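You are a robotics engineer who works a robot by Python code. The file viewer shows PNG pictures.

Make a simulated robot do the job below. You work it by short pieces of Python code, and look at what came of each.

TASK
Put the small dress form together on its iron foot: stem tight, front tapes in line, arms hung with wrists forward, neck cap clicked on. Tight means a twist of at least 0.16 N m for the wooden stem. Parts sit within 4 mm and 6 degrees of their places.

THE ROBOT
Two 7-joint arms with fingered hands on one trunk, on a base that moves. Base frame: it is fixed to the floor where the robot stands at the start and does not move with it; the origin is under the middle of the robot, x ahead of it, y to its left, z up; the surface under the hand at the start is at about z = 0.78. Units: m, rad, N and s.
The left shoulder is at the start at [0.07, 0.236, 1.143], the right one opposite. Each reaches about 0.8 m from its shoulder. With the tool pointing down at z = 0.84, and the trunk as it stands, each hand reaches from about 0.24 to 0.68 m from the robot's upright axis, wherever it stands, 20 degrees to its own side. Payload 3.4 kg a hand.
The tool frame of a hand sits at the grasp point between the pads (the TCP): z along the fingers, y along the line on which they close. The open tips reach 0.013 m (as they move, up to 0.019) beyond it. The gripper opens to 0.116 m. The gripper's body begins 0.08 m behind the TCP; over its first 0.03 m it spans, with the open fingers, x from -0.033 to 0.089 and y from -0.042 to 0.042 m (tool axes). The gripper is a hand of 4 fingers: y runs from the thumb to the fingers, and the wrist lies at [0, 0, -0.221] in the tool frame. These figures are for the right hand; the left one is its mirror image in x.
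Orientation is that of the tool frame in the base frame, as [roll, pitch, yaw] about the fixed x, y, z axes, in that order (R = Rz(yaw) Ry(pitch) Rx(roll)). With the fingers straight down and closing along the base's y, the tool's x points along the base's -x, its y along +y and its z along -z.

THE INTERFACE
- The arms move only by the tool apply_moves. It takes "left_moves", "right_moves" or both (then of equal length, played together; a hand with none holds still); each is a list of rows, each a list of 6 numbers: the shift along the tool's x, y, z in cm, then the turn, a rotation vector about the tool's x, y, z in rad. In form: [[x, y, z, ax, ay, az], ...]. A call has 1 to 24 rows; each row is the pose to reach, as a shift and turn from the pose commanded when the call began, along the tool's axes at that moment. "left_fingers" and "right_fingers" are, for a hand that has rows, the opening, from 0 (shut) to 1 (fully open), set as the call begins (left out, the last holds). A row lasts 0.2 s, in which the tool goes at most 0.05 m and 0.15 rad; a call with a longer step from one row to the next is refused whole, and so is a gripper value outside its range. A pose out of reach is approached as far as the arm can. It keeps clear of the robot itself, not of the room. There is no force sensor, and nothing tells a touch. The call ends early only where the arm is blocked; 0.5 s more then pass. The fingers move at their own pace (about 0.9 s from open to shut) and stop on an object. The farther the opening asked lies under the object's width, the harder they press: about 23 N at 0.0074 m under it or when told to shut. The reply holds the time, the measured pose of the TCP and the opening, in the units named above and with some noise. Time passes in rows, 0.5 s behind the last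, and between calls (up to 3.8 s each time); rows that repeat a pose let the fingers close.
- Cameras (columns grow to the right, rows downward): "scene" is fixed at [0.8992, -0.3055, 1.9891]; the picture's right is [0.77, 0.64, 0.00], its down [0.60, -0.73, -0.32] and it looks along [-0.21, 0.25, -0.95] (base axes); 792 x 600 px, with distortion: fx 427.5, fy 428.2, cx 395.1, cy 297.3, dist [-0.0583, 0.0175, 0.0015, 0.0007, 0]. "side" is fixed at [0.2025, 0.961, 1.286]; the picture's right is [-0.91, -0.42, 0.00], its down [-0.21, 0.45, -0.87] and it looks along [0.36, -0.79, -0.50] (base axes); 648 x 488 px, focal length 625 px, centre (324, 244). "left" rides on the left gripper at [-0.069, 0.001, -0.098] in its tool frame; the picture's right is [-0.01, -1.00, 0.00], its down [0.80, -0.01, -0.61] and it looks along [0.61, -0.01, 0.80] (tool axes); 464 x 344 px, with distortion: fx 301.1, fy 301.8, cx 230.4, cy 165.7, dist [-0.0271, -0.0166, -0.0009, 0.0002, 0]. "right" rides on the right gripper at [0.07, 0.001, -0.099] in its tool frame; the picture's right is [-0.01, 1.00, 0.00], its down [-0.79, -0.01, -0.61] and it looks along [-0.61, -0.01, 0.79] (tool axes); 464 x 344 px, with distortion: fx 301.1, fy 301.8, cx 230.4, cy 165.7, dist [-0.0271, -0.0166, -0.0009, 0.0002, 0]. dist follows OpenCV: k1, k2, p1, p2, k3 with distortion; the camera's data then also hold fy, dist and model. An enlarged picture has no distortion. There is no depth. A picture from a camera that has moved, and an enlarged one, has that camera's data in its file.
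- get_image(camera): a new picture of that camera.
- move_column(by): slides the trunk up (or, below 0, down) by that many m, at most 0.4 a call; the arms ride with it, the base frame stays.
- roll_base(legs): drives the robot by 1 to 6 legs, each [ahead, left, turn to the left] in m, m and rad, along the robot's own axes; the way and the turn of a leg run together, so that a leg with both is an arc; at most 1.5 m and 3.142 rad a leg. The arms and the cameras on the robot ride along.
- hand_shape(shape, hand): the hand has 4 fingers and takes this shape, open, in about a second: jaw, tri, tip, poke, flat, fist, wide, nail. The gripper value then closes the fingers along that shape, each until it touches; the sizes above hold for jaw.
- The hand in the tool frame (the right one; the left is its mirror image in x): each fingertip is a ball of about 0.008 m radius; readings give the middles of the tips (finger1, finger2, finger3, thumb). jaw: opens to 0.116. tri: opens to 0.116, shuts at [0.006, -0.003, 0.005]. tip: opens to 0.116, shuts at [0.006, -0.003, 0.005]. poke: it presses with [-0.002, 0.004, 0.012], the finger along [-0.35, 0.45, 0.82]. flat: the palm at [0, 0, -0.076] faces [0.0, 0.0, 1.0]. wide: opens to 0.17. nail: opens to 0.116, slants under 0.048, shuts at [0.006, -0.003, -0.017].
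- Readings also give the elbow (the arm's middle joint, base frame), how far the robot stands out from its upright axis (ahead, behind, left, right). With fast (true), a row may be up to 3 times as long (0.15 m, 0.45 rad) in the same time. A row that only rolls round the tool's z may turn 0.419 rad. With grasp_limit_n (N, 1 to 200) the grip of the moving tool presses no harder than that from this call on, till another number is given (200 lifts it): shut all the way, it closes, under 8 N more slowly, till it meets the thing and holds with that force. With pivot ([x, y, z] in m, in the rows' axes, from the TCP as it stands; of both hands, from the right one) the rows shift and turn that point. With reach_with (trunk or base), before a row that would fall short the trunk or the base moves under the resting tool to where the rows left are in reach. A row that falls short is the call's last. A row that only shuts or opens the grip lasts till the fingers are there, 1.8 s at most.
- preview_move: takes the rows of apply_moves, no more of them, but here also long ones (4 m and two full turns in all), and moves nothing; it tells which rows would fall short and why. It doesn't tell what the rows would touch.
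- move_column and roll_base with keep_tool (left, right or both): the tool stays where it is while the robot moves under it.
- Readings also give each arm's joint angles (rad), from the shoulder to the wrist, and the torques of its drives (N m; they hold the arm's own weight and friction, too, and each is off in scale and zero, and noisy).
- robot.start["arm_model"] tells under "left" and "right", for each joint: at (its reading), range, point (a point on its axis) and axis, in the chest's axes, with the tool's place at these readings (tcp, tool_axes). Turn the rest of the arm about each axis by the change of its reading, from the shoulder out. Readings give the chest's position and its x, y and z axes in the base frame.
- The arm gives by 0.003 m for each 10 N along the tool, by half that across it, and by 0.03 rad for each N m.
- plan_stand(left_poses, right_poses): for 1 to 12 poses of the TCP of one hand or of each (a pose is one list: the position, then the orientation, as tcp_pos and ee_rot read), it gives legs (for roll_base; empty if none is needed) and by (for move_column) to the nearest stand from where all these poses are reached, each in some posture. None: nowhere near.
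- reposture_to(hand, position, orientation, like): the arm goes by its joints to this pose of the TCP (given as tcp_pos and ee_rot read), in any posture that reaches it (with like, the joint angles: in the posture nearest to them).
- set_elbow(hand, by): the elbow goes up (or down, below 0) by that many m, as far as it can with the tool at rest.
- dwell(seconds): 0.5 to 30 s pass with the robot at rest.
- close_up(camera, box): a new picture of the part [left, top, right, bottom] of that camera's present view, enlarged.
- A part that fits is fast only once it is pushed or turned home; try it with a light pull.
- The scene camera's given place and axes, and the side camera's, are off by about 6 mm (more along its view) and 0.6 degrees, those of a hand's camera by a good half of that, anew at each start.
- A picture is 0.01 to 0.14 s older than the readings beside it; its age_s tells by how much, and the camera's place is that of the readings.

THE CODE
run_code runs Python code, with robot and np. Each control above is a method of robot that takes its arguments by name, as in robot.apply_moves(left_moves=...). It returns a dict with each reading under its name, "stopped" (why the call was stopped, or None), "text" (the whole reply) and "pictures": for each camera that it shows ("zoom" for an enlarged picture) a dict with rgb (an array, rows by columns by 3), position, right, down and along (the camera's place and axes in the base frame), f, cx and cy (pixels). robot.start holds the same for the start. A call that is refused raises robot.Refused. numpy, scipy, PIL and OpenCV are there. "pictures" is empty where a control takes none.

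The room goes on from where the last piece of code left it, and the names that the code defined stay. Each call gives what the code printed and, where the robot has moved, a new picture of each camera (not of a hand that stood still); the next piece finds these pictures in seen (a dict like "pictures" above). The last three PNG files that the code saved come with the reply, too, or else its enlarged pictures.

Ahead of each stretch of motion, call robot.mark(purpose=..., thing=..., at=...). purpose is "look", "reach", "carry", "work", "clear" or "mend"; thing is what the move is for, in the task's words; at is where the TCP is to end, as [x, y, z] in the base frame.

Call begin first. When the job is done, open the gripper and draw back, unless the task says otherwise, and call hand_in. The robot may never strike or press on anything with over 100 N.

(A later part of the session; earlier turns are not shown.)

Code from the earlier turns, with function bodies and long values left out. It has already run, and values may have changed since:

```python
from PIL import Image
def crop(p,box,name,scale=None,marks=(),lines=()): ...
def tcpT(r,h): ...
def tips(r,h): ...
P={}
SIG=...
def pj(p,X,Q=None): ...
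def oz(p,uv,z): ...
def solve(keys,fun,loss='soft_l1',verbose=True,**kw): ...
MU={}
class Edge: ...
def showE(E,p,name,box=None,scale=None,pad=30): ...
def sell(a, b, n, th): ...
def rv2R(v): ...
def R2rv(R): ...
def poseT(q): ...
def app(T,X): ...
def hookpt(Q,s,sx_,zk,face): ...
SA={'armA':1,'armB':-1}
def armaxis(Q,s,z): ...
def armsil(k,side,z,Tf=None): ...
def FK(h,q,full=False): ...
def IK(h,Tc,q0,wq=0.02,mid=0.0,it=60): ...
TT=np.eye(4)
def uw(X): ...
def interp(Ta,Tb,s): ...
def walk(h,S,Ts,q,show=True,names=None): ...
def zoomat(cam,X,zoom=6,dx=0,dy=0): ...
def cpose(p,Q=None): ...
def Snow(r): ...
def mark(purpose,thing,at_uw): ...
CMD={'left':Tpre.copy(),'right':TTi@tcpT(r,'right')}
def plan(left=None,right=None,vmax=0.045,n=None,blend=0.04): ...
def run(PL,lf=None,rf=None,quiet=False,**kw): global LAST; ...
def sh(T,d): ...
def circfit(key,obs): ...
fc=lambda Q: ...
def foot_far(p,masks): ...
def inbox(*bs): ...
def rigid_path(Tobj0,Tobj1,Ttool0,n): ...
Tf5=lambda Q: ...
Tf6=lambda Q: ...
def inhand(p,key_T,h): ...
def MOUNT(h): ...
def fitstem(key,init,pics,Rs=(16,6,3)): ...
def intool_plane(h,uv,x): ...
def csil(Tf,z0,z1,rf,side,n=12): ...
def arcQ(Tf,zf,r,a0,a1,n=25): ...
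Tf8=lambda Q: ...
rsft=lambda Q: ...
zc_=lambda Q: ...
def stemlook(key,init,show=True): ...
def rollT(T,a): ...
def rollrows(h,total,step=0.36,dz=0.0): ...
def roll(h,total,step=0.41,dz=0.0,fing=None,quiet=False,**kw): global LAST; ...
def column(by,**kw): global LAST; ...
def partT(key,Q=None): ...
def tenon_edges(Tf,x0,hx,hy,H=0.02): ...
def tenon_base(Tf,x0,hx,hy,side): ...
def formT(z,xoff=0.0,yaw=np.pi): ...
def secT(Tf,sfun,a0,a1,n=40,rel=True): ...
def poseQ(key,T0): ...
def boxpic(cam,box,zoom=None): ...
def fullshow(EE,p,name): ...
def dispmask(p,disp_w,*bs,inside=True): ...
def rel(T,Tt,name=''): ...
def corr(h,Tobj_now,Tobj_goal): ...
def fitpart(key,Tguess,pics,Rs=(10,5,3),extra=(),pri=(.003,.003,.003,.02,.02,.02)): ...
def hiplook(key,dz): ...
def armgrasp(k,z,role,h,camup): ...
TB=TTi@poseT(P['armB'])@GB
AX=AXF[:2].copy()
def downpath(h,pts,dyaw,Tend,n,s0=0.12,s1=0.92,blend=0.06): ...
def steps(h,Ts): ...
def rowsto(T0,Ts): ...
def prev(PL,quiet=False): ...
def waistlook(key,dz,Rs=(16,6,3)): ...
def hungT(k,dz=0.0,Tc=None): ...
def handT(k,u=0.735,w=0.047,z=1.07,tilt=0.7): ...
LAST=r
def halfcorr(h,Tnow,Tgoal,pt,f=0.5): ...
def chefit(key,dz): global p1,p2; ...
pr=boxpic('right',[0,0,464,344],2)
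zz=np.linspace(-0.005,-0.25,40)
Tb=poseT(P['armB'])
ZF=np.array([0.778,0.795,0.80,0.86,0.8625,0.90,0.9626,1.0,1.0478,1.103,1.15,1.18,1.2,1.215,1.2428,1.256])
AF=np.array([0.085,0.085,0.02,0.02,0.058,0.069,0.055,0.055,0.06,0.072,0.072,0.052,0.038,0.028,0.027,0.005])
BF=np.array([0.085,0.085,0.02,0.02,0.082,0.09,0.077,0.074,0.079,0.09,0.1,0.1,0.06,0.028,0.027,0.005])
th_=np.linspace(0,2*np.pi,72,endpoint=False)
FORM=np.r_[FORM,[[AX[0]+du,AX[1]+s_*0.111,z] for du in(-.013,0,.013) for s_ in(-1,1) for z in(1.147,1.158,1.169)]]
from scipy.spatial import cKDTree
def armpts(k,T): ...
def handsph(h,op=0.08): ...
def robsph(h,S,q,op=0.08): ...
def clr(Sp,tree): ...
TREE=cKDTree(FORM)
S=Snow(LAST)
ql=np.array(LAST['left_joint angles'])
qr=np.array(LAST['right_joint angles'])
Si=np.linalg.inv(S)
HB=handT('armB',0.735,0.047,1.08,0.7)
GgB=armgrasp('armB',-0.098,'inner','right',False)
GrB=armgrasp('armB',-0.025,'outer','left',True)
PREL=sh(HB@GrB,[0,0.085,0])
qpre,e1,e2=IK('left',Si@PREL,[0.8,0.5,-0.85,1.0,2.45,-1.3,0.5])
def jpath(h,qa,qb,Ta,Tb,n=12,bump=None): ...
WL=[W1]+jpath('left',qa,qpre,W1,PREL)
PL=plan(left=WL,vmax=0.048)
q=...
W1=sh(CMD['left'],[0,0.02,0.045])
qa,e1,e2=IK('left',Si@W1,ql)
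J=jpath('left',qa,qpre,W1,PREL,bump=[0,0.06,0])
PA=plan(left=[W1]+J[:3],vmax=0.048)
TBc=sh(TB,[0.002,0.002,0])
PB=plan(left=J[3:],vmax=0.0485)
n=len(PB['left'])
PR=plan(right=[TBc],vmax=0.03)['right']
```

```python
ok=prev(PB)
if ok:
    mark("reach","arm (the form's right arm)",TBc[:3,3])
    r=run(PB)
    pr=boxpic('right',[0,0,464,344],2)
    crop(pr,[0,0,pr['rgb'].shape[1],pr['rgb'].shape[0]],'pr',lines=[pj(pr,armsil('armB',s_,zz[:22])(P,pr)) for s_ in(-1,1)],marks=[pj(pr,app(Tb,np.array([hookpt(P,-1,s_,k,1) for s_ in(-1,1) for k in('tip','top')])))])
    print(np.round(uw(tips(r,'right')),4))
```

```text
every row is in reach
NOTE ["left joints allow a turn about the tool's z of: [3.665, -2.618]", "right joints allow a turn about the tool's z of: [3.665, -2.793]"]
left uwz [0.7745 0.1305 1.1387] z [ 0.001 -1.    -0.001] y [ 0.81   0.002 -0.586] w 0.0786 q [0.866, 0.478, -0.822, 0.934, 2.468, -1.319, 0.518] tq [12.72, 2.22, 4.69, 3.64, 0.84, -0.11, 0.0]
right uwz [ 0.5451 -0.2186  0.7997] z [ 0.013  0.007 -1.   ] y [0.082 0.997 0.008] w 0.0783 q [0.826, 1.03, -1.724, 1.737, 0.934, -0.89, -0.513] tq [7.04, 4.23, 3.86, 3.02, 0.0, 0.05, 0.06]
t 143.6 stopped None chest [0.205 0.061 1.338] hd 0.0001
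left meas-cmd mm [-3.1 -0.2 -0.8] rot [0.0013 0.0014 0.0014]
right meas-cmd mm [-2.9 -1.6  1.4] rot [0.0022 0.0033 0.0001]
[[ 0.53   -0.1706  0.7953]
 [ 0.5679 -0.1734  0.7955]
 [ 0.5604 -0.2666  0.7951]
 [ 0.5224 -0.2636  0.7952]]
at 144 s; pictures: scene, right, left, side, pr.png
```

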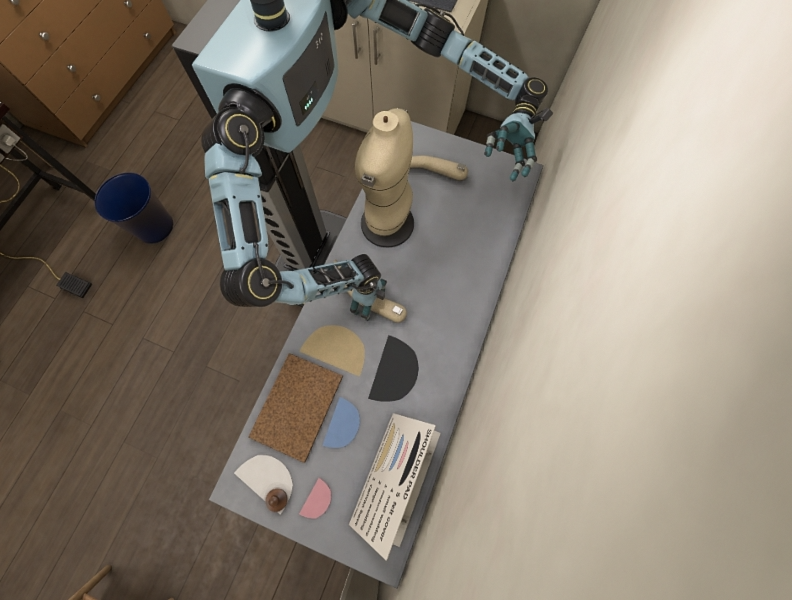

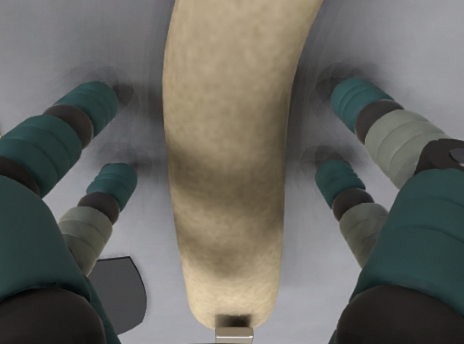

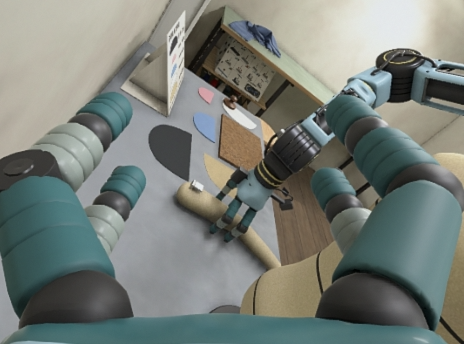

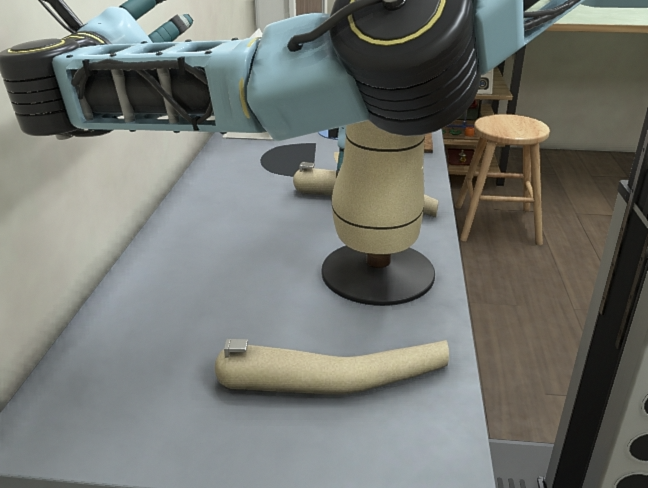

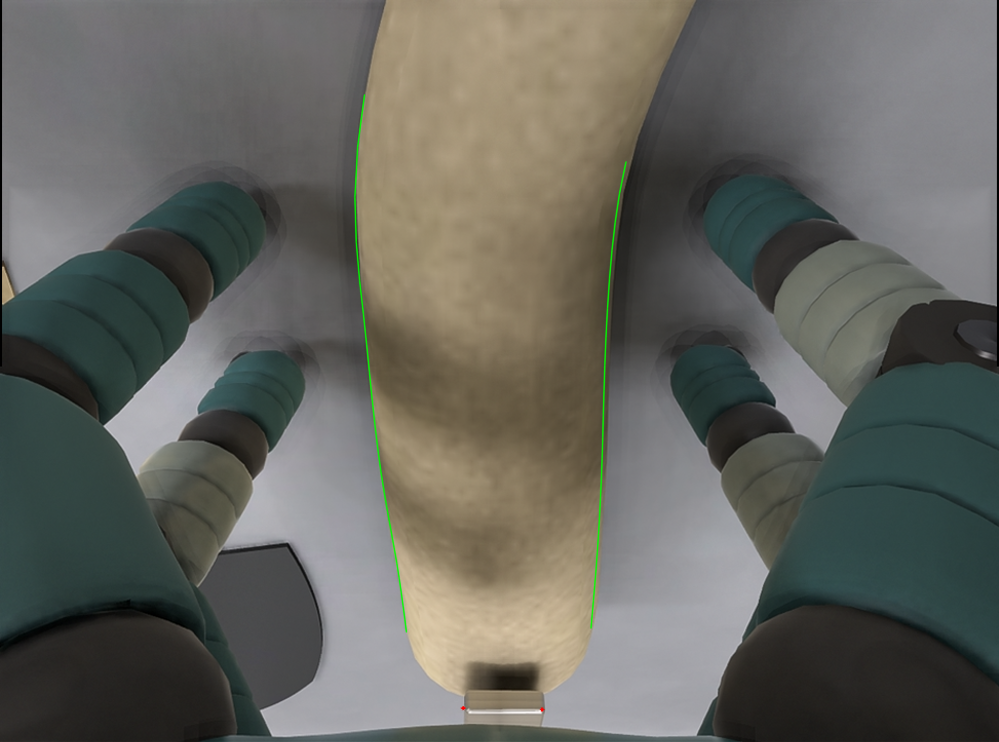

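```python
r=run({'right':[CMD['right'].copy()]},rf=0.27)
print(r['right_fingertips'])
pr=boxpic('right',[0,0,464,344],2)
crop(pr,[0,0,pr['rgb'].shape[1],pr['rgb'].shape[0]],'pr',lines=[pj(pr,armsil('armB',s_,zz[:22])(P,pr)) for s_ in(-1,1)],marks=[pj(pr,app(Tb,np.array([hookpt(P,-1,s_,k,1) for s_ in(-1,1) for k in('tip','top')])))]);
```

```text
NOTE ["right joints allow a turn about the tool's z of: [3.665, -2.793]"]
left uwz [0.7763 0.1304 1.1383] z [ 0.003 -1.    -0.001] y [ 0.81   0.004 -0.586] w 0.0786 q [0.867, 0.476, -0.822, 0.93, 2.466, -1.319, 0.52] tq [13.04, 1.74, 4.39, 3.46, 0.76, -0.11, -0.05]
right uwz [ 0.5451 -0.2186  0.7996] z [ 0.012  0.004 -1.   ] y [0.08  0.997 0.005] w 0.0368 q [0.824, 1.03, -1.724, 1.738, 0.932, -0.89, -0.513] tq [7.65, 4.06, 3.88, 2.92, 0.05, 0.04, 0.0]
t 145.5 stopped None chest [0.205 0.061 1.338] hd 0.0001
right meas-cmd mm [-2.9 -1.6  1.3] rot [-0.0008  0.0036  0.0021]
[[0.0189, 0.0262, 0.0045], [-0.0183, 0.0284, 0.0048], [-0.0191, -0.0264, 0.004], [0.0184, -0.024, 0.0042]]
at 145 s; pictures: scene, right, side, pr.png
```

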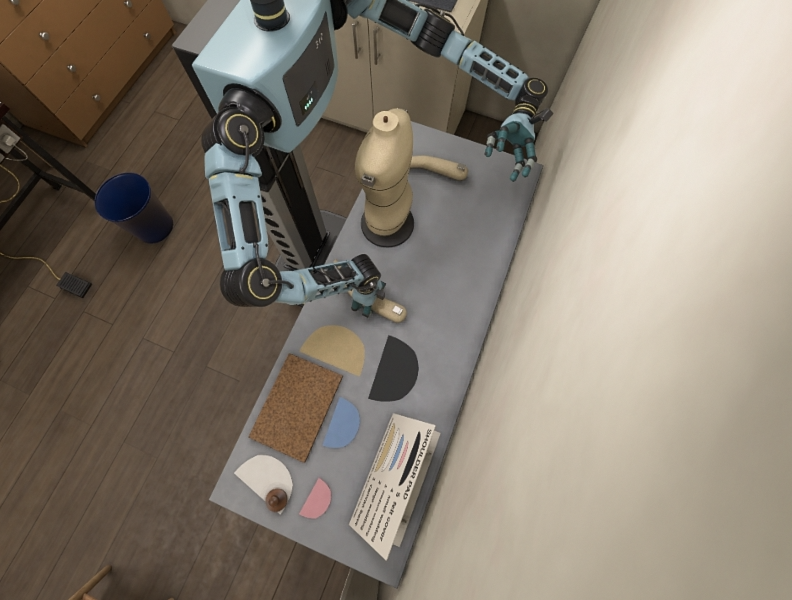

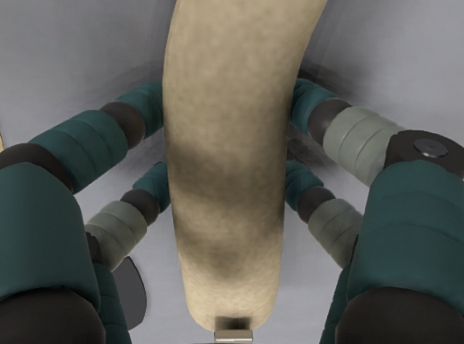

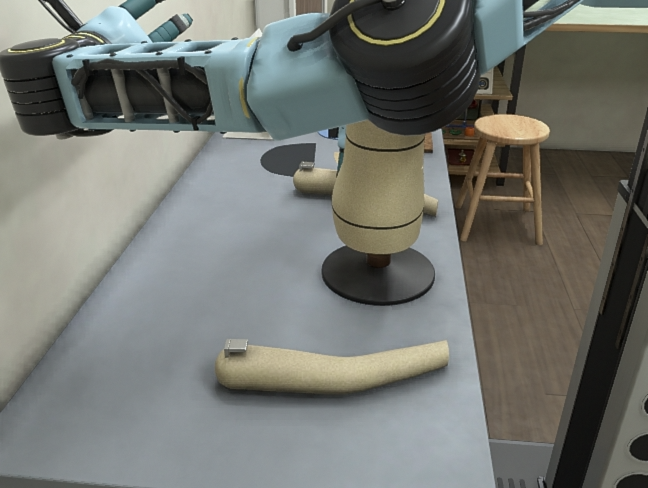

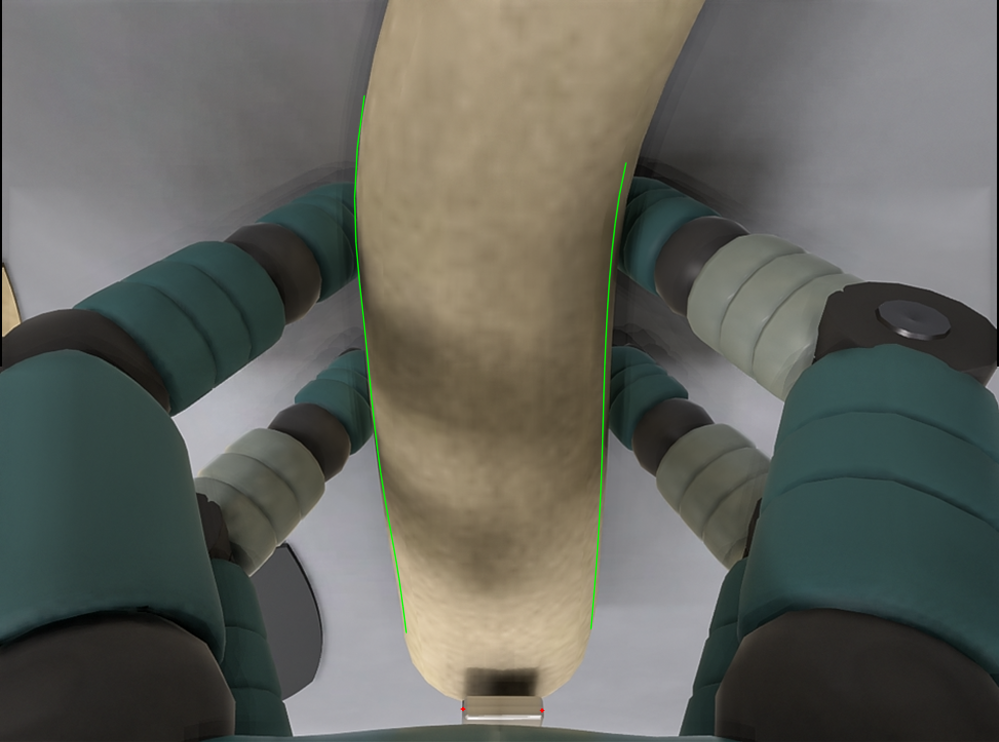

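```python
S=Snow(LAST);Si=np.linalg.inv(S);qr=np.array(LAST['right_joint angles'])
GgBi=np.linalg.inv(GgB)
THO=HB@GgB
Wm=interp(sh(CMD['right'],[0,0,0.06]),THO,0.6);Wm[:3,3]=[0.70,-0.15,1.01]
PL=plan(right=[sh(CMD['right'],[0.005,0,0.06]),Wm,THO],vmax=0.04,blend=0.08);print(len(PL['right']),steps('right',PL['right']))
def check(h,Ts,q,k=None,G=None,op=0.04,every=2):
    for i,T in enumerate(Ts):
        q,e1,e2=IK(h,Si@T,q)
        if i%every==0 or i==len(Ts)-1: print(i,np.round(T[:3,3],3),np.round(q,2),[float(x) for x in clr(robsph(h,S,q,op),TREE)],[float(x) for x in clr(np.c_[armpts(k,T@np.linalg.inv(G))],TREE)] if k else '', 'ERR' if e1>1e-3 else '')
check('right',PL['right'],qr,'armB',GgB)
ok=prev(PL)
```

```text
19 (np.float64(0.034), np.float64(0.115))
0 [ 0.549 -0.217  0.812] [ 0.85  1.05 -1.72  1.78  0.94 -0.92 -0.51] [0.12, 14.0, 0.294, 0.02] [0.115, 29.0, 0.23, 0.011] 
2 [ 0.567 -0.211  0.873] [ 0.93  1.18 -1.66  1.94  1.05 -0.94 -0.62] [0.117, 14.0, 0.286, 0.077] [0.112, 29.0, 0.212, 0.071] 
4 [ 0.598 -0.196  0.905] [ 0.97  1.25 -1.62  1.93  1.26 -0.78 -0.91] [0.129, 14.0, 0.271, 0.103] [0.099, 29.0, 0.182, 0.1] 
6 [ 0.63  -0.182  0.937] [ 0.98  1.28 -1.56  1.87  1.6  -0.67 -1.31] [0.142, 12.0, 0.236, 0.129] [0.093, 29.0, 0.154, 0.125] 
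8 [ 0.661 -0.168  0.97 ] [ 0.95  1.25 -1.47  1.75  2.01 -0.67 -1.78] [0.153, 14.0, 0.201, 0.157] [0.094, 29.0, 0.127, 0.148] 
10 [ 0.689 -0.146  1.001] [ 0.89  1.17 -1.35  1.61  2.32 -0.76 -2.15] [0.155, 14.0, 0.167, 0.184] [0.09, 29.0, 0.104, 0.166] 
12 [ 0.708 -0.101  1.027] [ 0.84  1.04 -1.25  1.49  2.5  -0.84 -2.38] [0.14, 14.0, 0.142, 0.208] [0.065, 29.0, 0.092, 0.178] 
14 [ 0.72  -0.039  1.05 ] [ 0.74  0.83 -1.07  1.37  2.51 -0.95 -2.52] [0.118, 14.0, 0.124, 0.223] [0.033, 29.0, 0.088, 0.187] 
16 [0.731 0.022 1.071] [ 0.72  0.58 -0.95  1.17  2.5  -1.08 -2.66] [0.109, 14.0, 0.107, 0.224] [0.03, 29.0, 0.085, 0.195] 
18 [0.735 0.047 1.08 ] [ 0.68  0.42 -0.79  1.06  2.37 -1.19 -2.67] [0.109, 14.0, 0.1, 0.224] [0.036, 29.0, 0.083, 0.198] 
every row is in reach
at 145 s; pictures: scene, side
```

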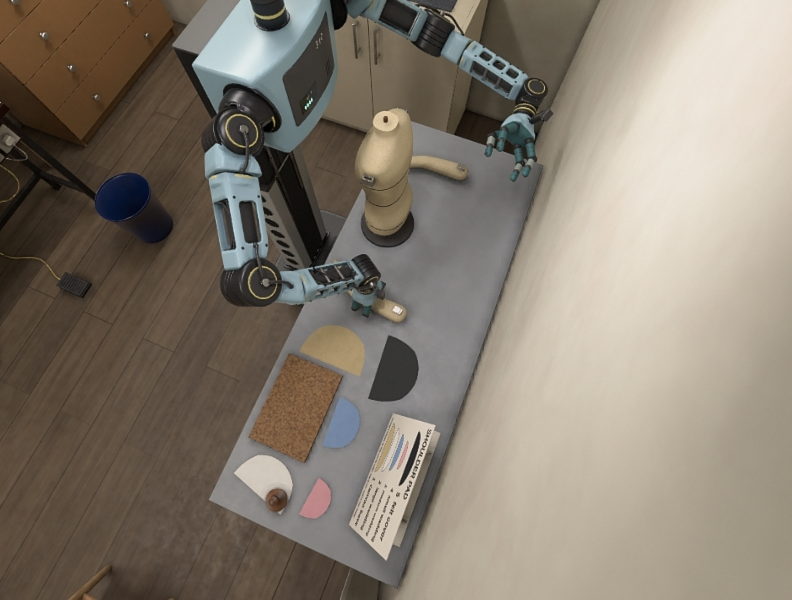

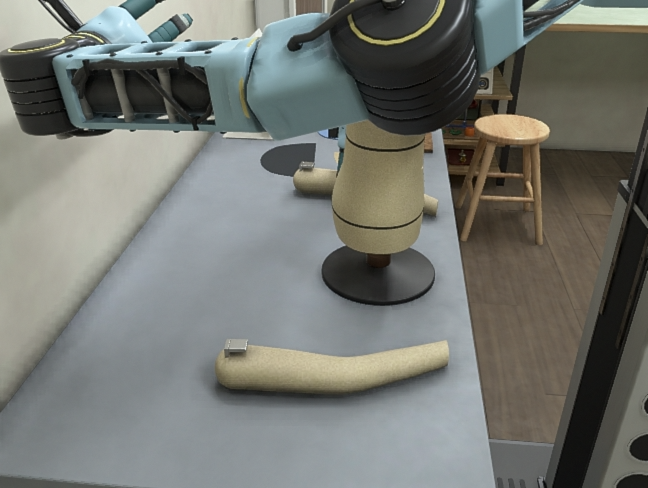

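```python
Wm=interp(sh(CMD['right'],[0,0,0.06]),THO,0.65);Wm[:3,3]=[0.725,-0.14,1.02]
PL=plan(right=[sh(CMD['right'],[0.005,0,0.06]),Wm,THO],vmax=0.04,blend=0.08)
mark("carry","arm (the form's right arm)",THO[:3,3])
r=run(PL)
print(r['right_fingertips'])
def armshow(p,k,T,name,box=None,z0=-0.005,z1=-0.25):
    Tf_=lambda Q:T;z_=np.linspace(z0,z1,40);H_,W_=p['rgb'].shape[:2]
    return crop(p,box or [0,0,W_,H_],name,lines=[pj(p,armsil(k,s_,z_,Tf_)(P,p)) for s_ in(-1,1)],marks=[pj(p,app(T,np.array([hookpt(P,SA[k],s_,kk,f_) for s_ in(-1,1) for kk in('tip','top') for f_ in(1,)])))])
pl=boxpic('left',[0,0,464,344],2);pr=boxpic('right',[0,0,464,344],2);ps=boxpic('scene',[400,130,560,260],5)
Tg=tcpT(r,'right')@GgBi
armshow(pl,'armB',Tg,'pl');armshow(pr,'armB',Tg,'pr',z1=-0.15);armshow(ps,'armB',Tg,'ps');
```

```text
NOTE ["right joints allow a turn about the tool's z of: [5.76, -0.349]"]
left uwz [0.7752 0.1313 1.1393] z [ 0.002 -1.    -0.   ] y [ 0.81   0.002 -0.586] w 0.0786 q [0.864, 0.48, -0.822, 0.939, 2.468, -1.316, 0.52] tq [13.2, 1.8, 4.43, 3.43, 0.76, -0.19, -0.04]
right uwz [0.7339 0.0445 1.0829] z [0.004 1.    0.002] y [-0.805  0.002  0.594] w 0.0372 q [0.667, 0.438, -0.785, 1.091, 2.384, -1.183, -2.672] tq [12.49, 0.85, 3.93, 4.71, 0.98, -0.04, 0.04]
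t 149.9 stopped None chest [0.206 0.062 1.339] hd 0.0001
right meas-cmd mm [-1.1 -2.5  2.9] rot [ 0.0023 -0.0007 -0.0043]
[[0.0191, 0.0257, 0.0039], [-0.0189, 0.0267, 0.0051], [-0.0191, -0.0264, 0.004], [0.0184, -0.024, 0.0042]]
at 150 s; pictures: scene, right, side, pl.png, pr.png, ps.png
```

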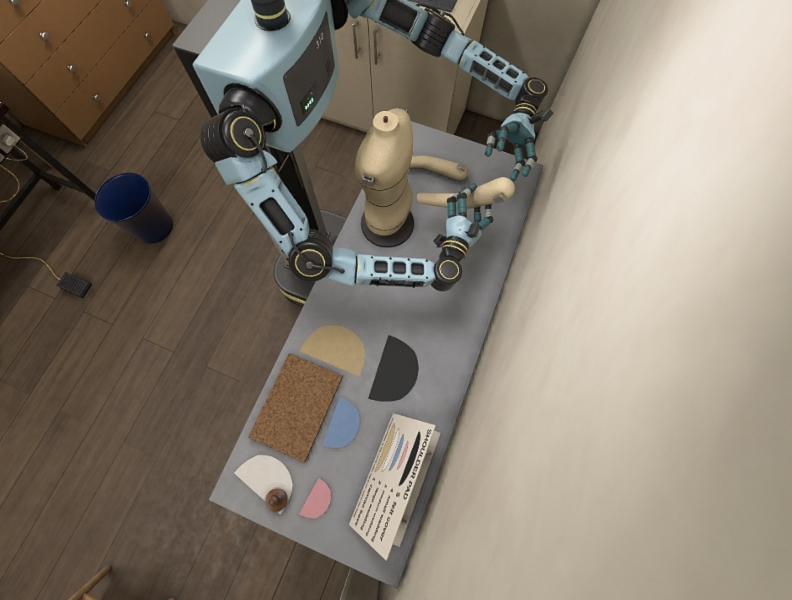

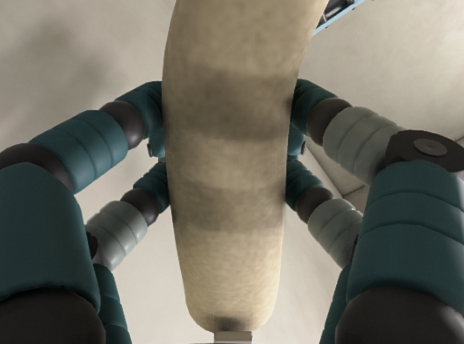

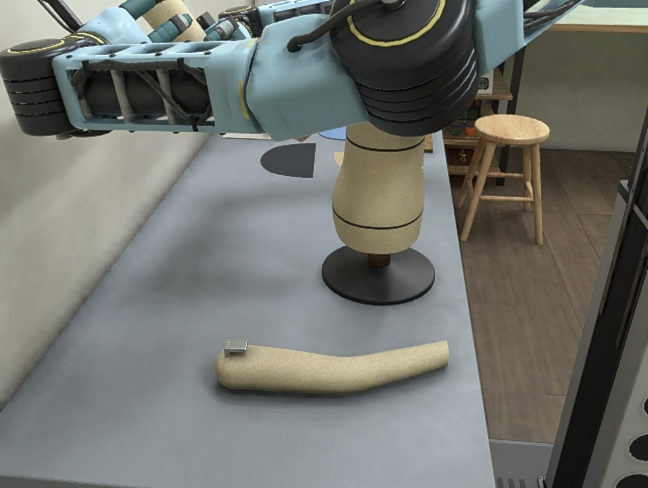

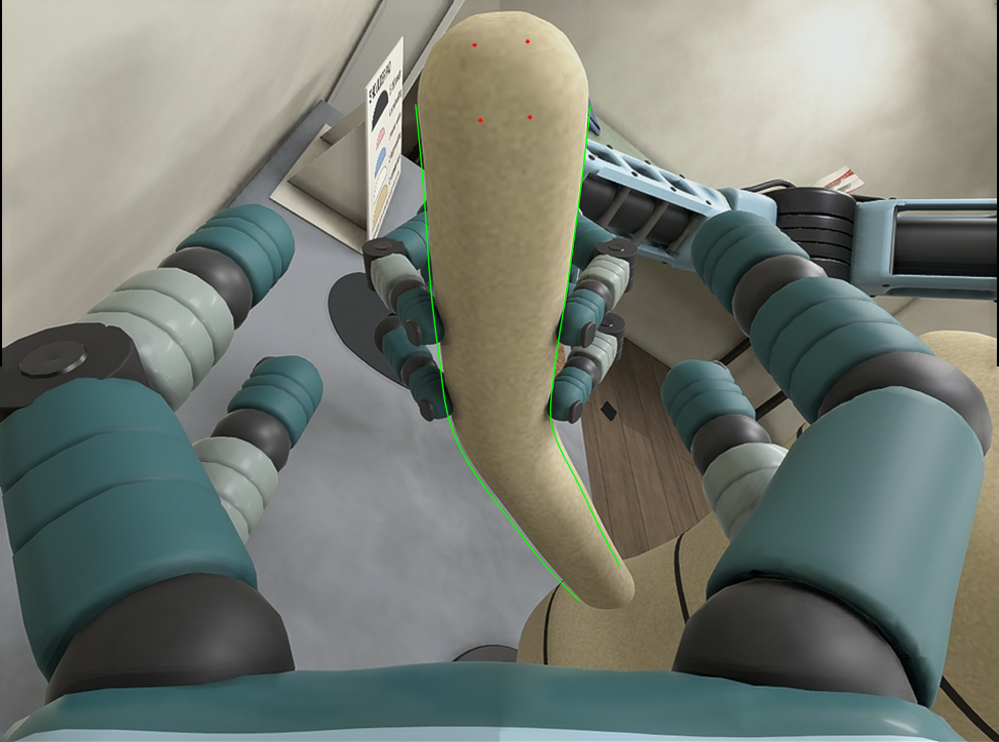

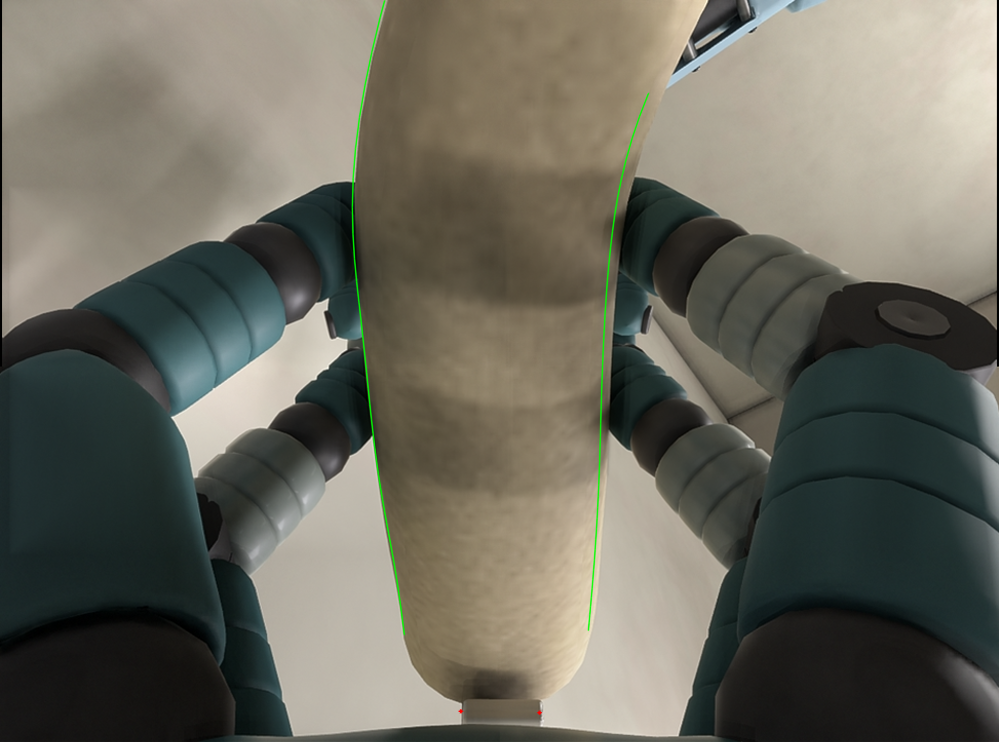

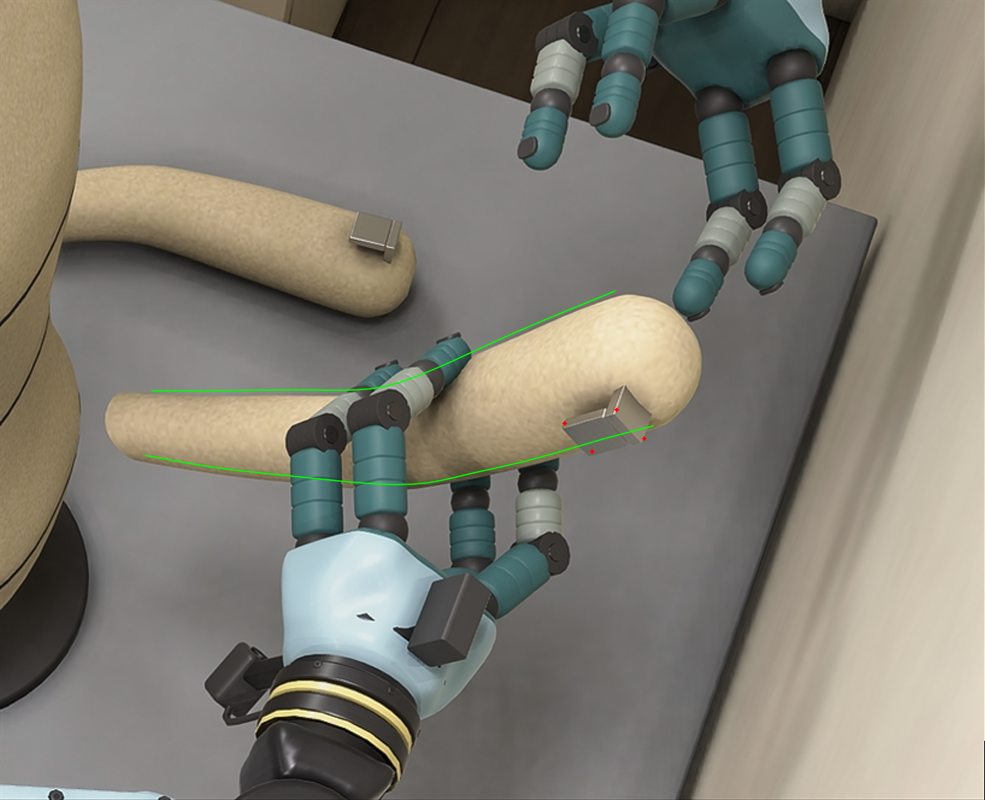

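```python
hk=app(Tg,[[0,0,-0.008]])
ph=zoomat('scene',hk,6);prh=boxpic('right',[190,286,268,344])
plt_=boxpic('left',[180,0,296,86]);plw=boxpic('left',[220,220,336,306])
uvh=pj(ph,hk)[0];print(uvh)
crop(ph,[uvh[0]-90,uvh[1]-110,uvh[0]+100,uvh[1]+50],'ph')
Image.fromarray(np.concatenate([prh['rgb'],plt_['rgb'],plw['rgb']],1)).save('pm.png')
```

```text
[392.0901 306.085 ]
at 150 s; pictures: ph.png, pm.png
```

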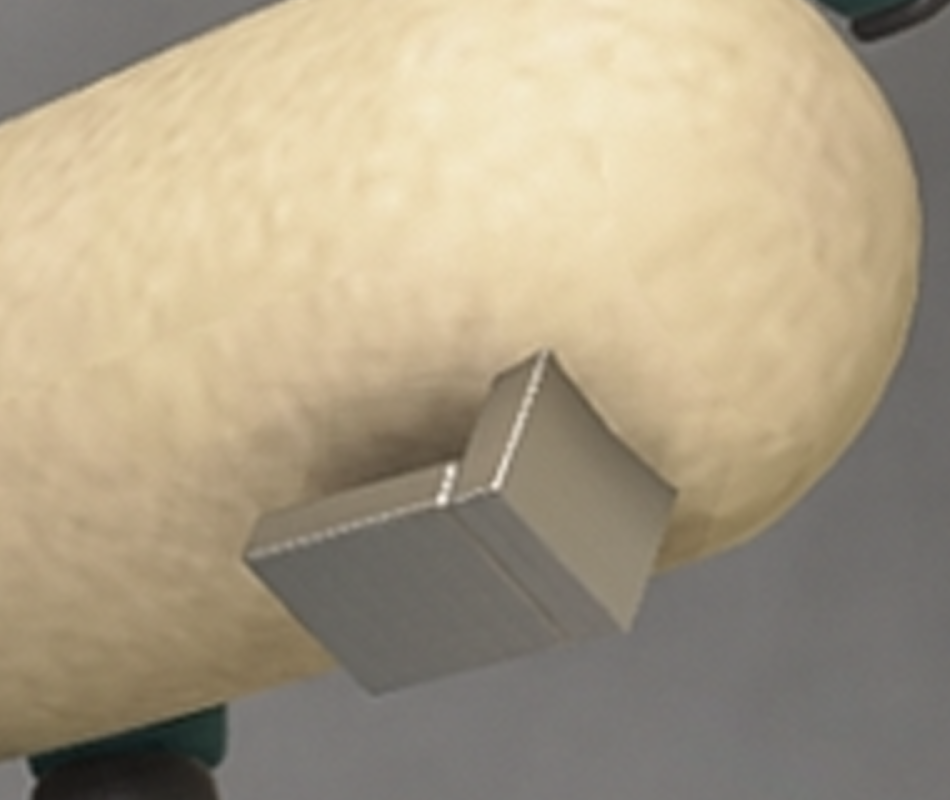

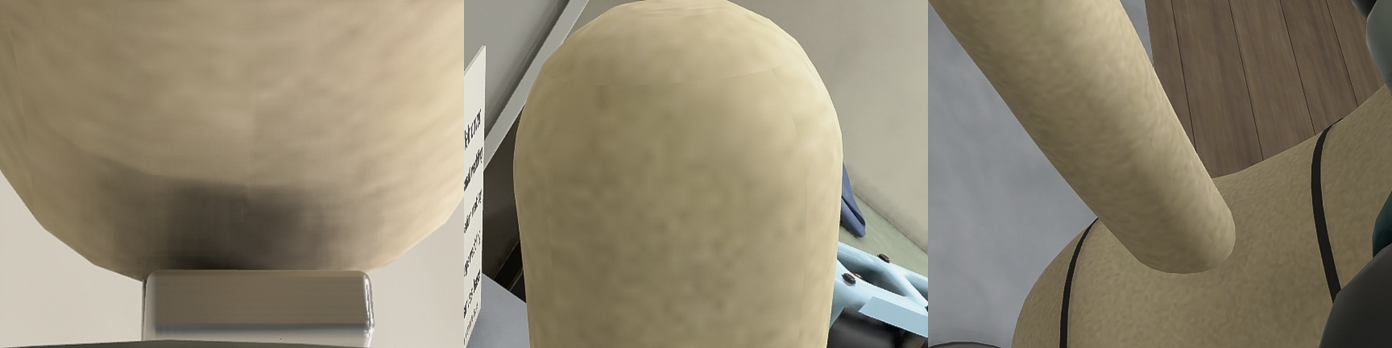

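```python
P['dome']=np.array([-0.003,0.026,0.026]);MU['dome']=P['dome'].copy();SIG['dome']=[0.005,0.002,0.005]   # centre z, radius, height
P['wend']=np.array([-0.262]);MU['wend']=P['wend'].copy();SIG['wend']=[0.01]
def segf(Tf,fa,fb,n=10,t0=0.12,t1=0.88):
    t=np.linspace(t0,t1,n)[:,None]
    return lambda Q,p: app(Tf(Q),np.array(fa(Q))*(1-t)+np.array(fb(Q))*t)
def hookedges(k,Tf,p):
    """outline edges of the hook (blade and bridge) as seen by p"""
    s=SA[k];T=Tf(P);o=(cpose(p)[1]-T[:3,3])@T[:3,:3];E={}
    hp=lambda sx_,zk,f:(lambda Q:hookpt(Q,s,sx_,zk,f))
    def br(sx_,zk,d): return lambda Q:np.array(hookpt(Q,s,sx_,zk,1))+[0,s*d,0]
    hw,ht,L,hb=P['hook'];vis={'xp':o[0]>hw,'xm':o[0]<-hw,'in':-s*o[1]>ht,'out':s*o[1]>ht,'top':o[2]>hb,'bot':o[2]<-L}
    for sx_,f in((1,'xp'),(-1,'xm')):
        if vis[f]!=vis['in']: E[f+'_in']=segf(Tf,hp(sx_,'tip',1),hp(sx_,'top',1))
        if vis[f]!=vis['out']: E[f+'_out']=segf(Tf,hp(sx_,'tip',-1),hp(sx_,'root',-1))
        if vis[f]!=vis['top']: E[f+'_top']=segf(Tf,br(sx_,'top',0),br(sx_,'top',0.010))
        if vis[f]!=vis['bot']: E[f+'_bot']=segf(Tf,hp(sx_,'tip',1),hp(sx_,'tip',-1),4,.3,.7)
    if vis['in']!=vis['top']: E['in_top']=segf(Tf,hp(1,'top',1),hp(-1,'top',1))
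    if vis['in']!=vis['bot']: E['in_bot']=segf(Tf,hp(1,'tip',1),hp(-1,'tip',1))
    if vis['out']!=vis['bot']: E['out_bot']=segf(Tf,hp(1,'tip',-1),hp(-1,'tip',-1))
    return E
def domesil(k,Tf,a0=-75,a1=75,n=24):
    th=np.radians(np.linspace(a0,a1,n))
    def f(Q,p):
        T=Tf(Q);zd,r_,hz=Q['dome'];C,t,_=armaxis(Q,SA[k],np.array([zd]));C=C[0];D=np.array([r_,r_,hz])
        o=((cpose(p,Q)[1]-T[:3,3])@T[:3,:3]-C)/D;d=np.linalg.norm(o);e=o/d
        up=np.array([0,0,1.])-e*e[2];up/=np.linalg.norm(up);sd_=np.cross(e,up)
        X=e/d+np.sqrt(1-1/d**2)*(np.cos(th)[:,None]*up+np.sin(th)[:,None]*sd_)
        return app(T,C+X*D)
    return f
def wristrim(k,Tf,a0=-60,a1=60,n=14):
    """the part of the wrist's end rim that lies farthest along the arm in the picture"""
    th=np.radians(np.linspace(a0,a1,n))
    def f(Q,p):
        T=Tf(Q);C,t,r_=armaxis(Q,SA[k],np.array(Q['wend']));C,t,r_=C[0],t[0],r_[0]
        o=(cpose(p,Q)[1]-T[:3,3])@T[:3,:3]-C;e=o-t*(o@t);e/=np.linalg.norm(e);e=e*np.sign(o@t);s2=np.cross(t,e)
        return app(T,C+r_*(np.cos(th)[:,None]*e+np.sin(th)[:,None]*s2))
    return f
def silE(k,Tf,p,zr,sides=(-1,1),mask=None,sig=None):
    return [Edge(p,armsil(k,s_,np.linspace(z0,z1,max(5,int((z0-z1)/0.004))),Tf),mask=mask,sig=sig or (2.5 if p['cam'] in('left','right') else 1.5)) for z0,z1 in zr for s_ in sides]
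def runfit(key,EE,Rs=(10,5,3),more=(),show=True):
    keys=[key]+list(more)+sorted({e.p['key'] for e in EE if 'key' in e.p})
    for R in Rs:
        for e in EE:e.meas(R)
        SD=solve(keys,lambda Q:[e.res(Q) for e in EE],verbose=(R==Rs[-1]) and show)
    if show: print('sd',SD[key],[(int(e.ok.sum()),round(float(np.sqrt(np.mean((e.res(P)*e.sig)**2))),1)) for e in EE if e.ok.any()])
    return SD
T0=Tg.copy();T0[:3,3]+=TT[:3,:3]@[0,-0.002,0]
Tf=poseQ('aB1',T0);SIG['aB1']=[.003]*3+[.03]*3
ps=boxpic('scene',[400,150,540,240],6)
EE=silE('armB',Tf,pl,[(-0.008,-0.06),(-0.14,-0.25)])+silE('armB',Tf,pr,[(-0.008,-0.06),(-0.13,-0.15)])+silE('armB',Tf,ps,[(-0.03,-0.06),(-0.16,-0.25)])
EE+=[Edge(pl,domesil('armB',Tf),sig=2.5),Edge(ps,domesil('armB',Tf,-60,60)),Edge(pl,wristrim('armB',Tf),sig=2.5),Edge(ps,wristrim('armB',Tf))]
HE=hookedges('armB',Tf,ph);print(list(HE));EE+=[Edge(ph,f,sig=0.7) for f in HE.values()]
SD=runfit('aB1',EE,Rs=(16,10,6,4),more=['dome','wend']);print(P['dome'],P['wend'])
rel(Tf(P),HB);print(np.round(np.linalg.inv(Tf(P))@tcpT(LAST,'right'),4))
fullshow(EE,pl,'pl');fullshow(EE,ps,'ps');showE(EE,ph,'ph',box=[uvh[0]-90,uvh[1]-110,uvh[0]+100,uvh[1]+50]);
```

```text
['xp_out', 'xp_bot', 'xm_in', 'xm_top', 'in_bot']
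rms 0.65 n 294
sd [0.0001 0.0004 0.0006 0.0035 0.0017 0.0037] [(12, 0.6), (13, 1.2), (27, 1.0), (27, 1.4), (13, 0.4), (13, 0.9), (4, 0.5), (5, 0.4), (5, 0.4), (7, 0.4), (19, 1.0), (22, 0.8), (13, 2.2), (24, 0.9), (14, 2.2), (10, 2.1), (10, 0.5), (4, 0.2), (10, 0.8), (10, 0.1), (10, 0.1)]
[-0.0156  0.0278  0.035 ] [-0.2615]
 offset mm [-1.79 -5.73  3.24] rot [-0.0128  0.0037 -0.013 ]
[[-0.0678  0.9976  0.0164 -0.0076]
 [-0.007   0.016  -0.9998 -0.0361]
 [-0.9977 -0.0679  0.0059 -0.0978]
 [ 0.      0.      0.      1.    ]]
at 150 s; pictures: pl.png, ps.png, ph.png
```

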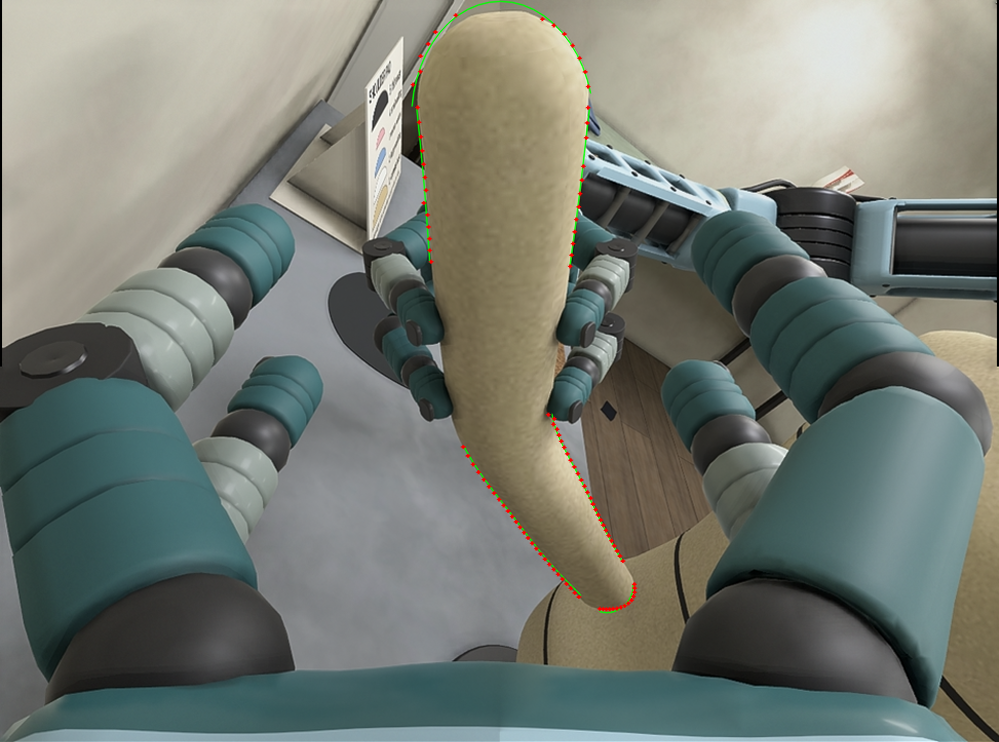

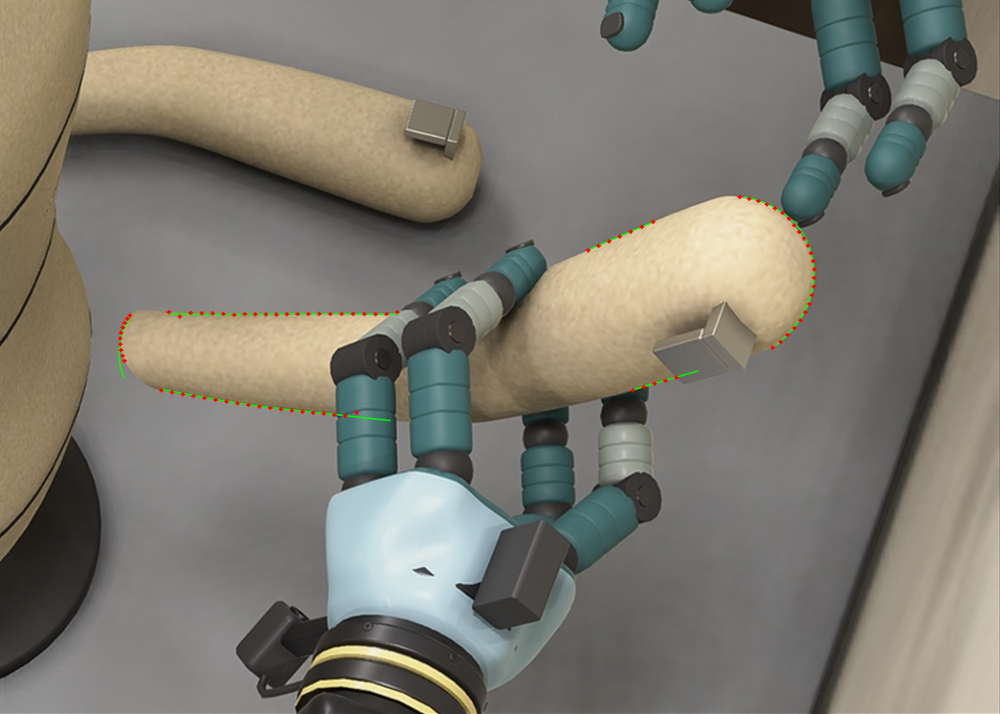

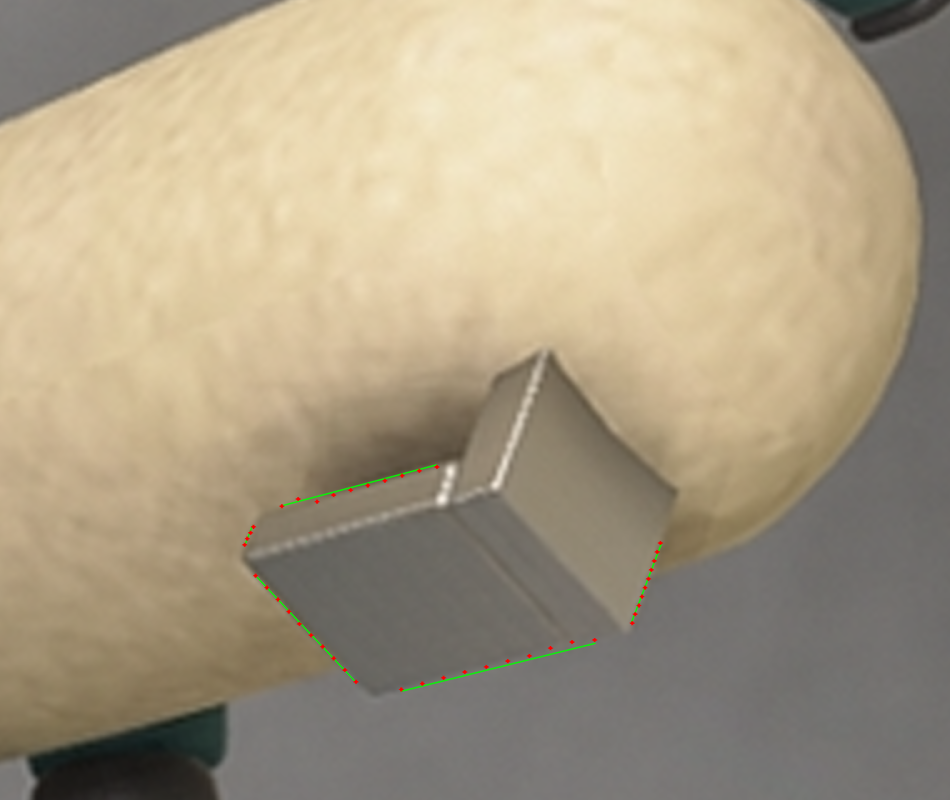

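```python
GrB=armgrasp('armB',-0.028,'outer','left',True)
Th=inhand(pl,Tf(P),'left')          # arm in the left tool frame
D=Th@GrB;print('by hand camera',np.round(D[:3,3],4),np.round(R2rv(D[:3,:3]),4))
D2=np.linalg.inv(tcpT(LAST,'left'))@Tf(P)@GrB;print('by readings',np.round(D2[:3,3],4),np.round(R2rv(D2[:3,:3]),4))
def toolray(p,h,uv):
    M=MOUNT(h);v=np.array([(uv[0]-p['cx'])/p['f'],(uv[1]-p['cy'])/p['f'],1.]);return M[:3,3],M[:3,:3]@v
s_=pl['rgb'].shape[1]/999
for uv,x_ in(((295,235),-0.019),((692,240),-0.019),((322,378),0.019),((664,382),0.019)):
    o,v=toolray(pl,'left',np.array(uv)*s_);t=(0.0045-o[2])/v[2];print(np.round(o+v*t,4))
```

```text
by hand camera [-0.0024 -0.0036  0.0907] [ 0.0221 -0.0019  0.    ]
by readings [-0.     -0.0012  0.0914] [ 0.0196 -0.0019 -0.0003]
[-0.0219  0.0366  0.0045]
[-0.0217 -0.0395  0.0045]
[0.0135 0.0371 0.0045]
[ 0.0138 -0.0404  0.0045]
at 150 s; pictures: none, as the robot has not moved
```

```python
Dm=np.eye(4);Dm[:3,:3]=rv2R([0.02,-0.002,0]);Dm[:3,3]=[-0.0012,-0.0018,0.088]
TG=CMD['left']@Dm
PL=plan(left=[TG],vmax=0.025);print(len(PL['left']))
if prev(PL):
    mark("reach","arm (the form's right arm), hand-over",TG[:3,3])
    r=run(PL)
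    pl=boxpic('left',[0,0,464,344],2);ps=boxpic('scene',[400,150,540,240],6)
    armshow(pl,'armB',Tf(P),'pl');armshow(ps,'armB',Tf(P),'ps')
    print(np.round(app(np.linalg.inv(Tf(P)),tips(r,'left')),4))
```

```text
6
every row is in reach
NOTE ["left joints allow a turn about the tool's z of: [3.665, -2.618]"]
left uwz [0.7766 0.0441 1.1433] z [-0.014 -1.     0.017] y [ 0.812 -0.021 -0.584] w 0.0786 q [0.88, 0.307, -0.84, 0.92, 2.398, -1.196, 0.536] tq [13.07, 0.15, 4.06, 4.11, 0.73, -0.13, -0.06]
right uwz [0.7341 0.0445 1.0828] z [0.005 1.    0.001] y [-0.803  0.003  0.595] w 0.0372 q [0.668, 0.436, -0.787, 1.091, 2.382, -1.182, -2.67] tq [12.24, 1.16, 4.11, 5.08, 1.03, -0.09, 0.01]
t 152.0 stopped None chest [0.206 0.062 1.339] hd 0.0001
left meas-cmd mm [-0.3  1.4  1.7] rot [-0.0035 -0.0006  0.0013]
[[-0.047  -0.0304 -0.002 ]
 [-0.0509 -0.0302 -0.0391]
 [ 0.0451 -0.0298 -0.0468]
 [ 0.0476 -0.0305 -0.0086]]
at 152 s; pictures: scene, left, side, pl.png, ps.png
```

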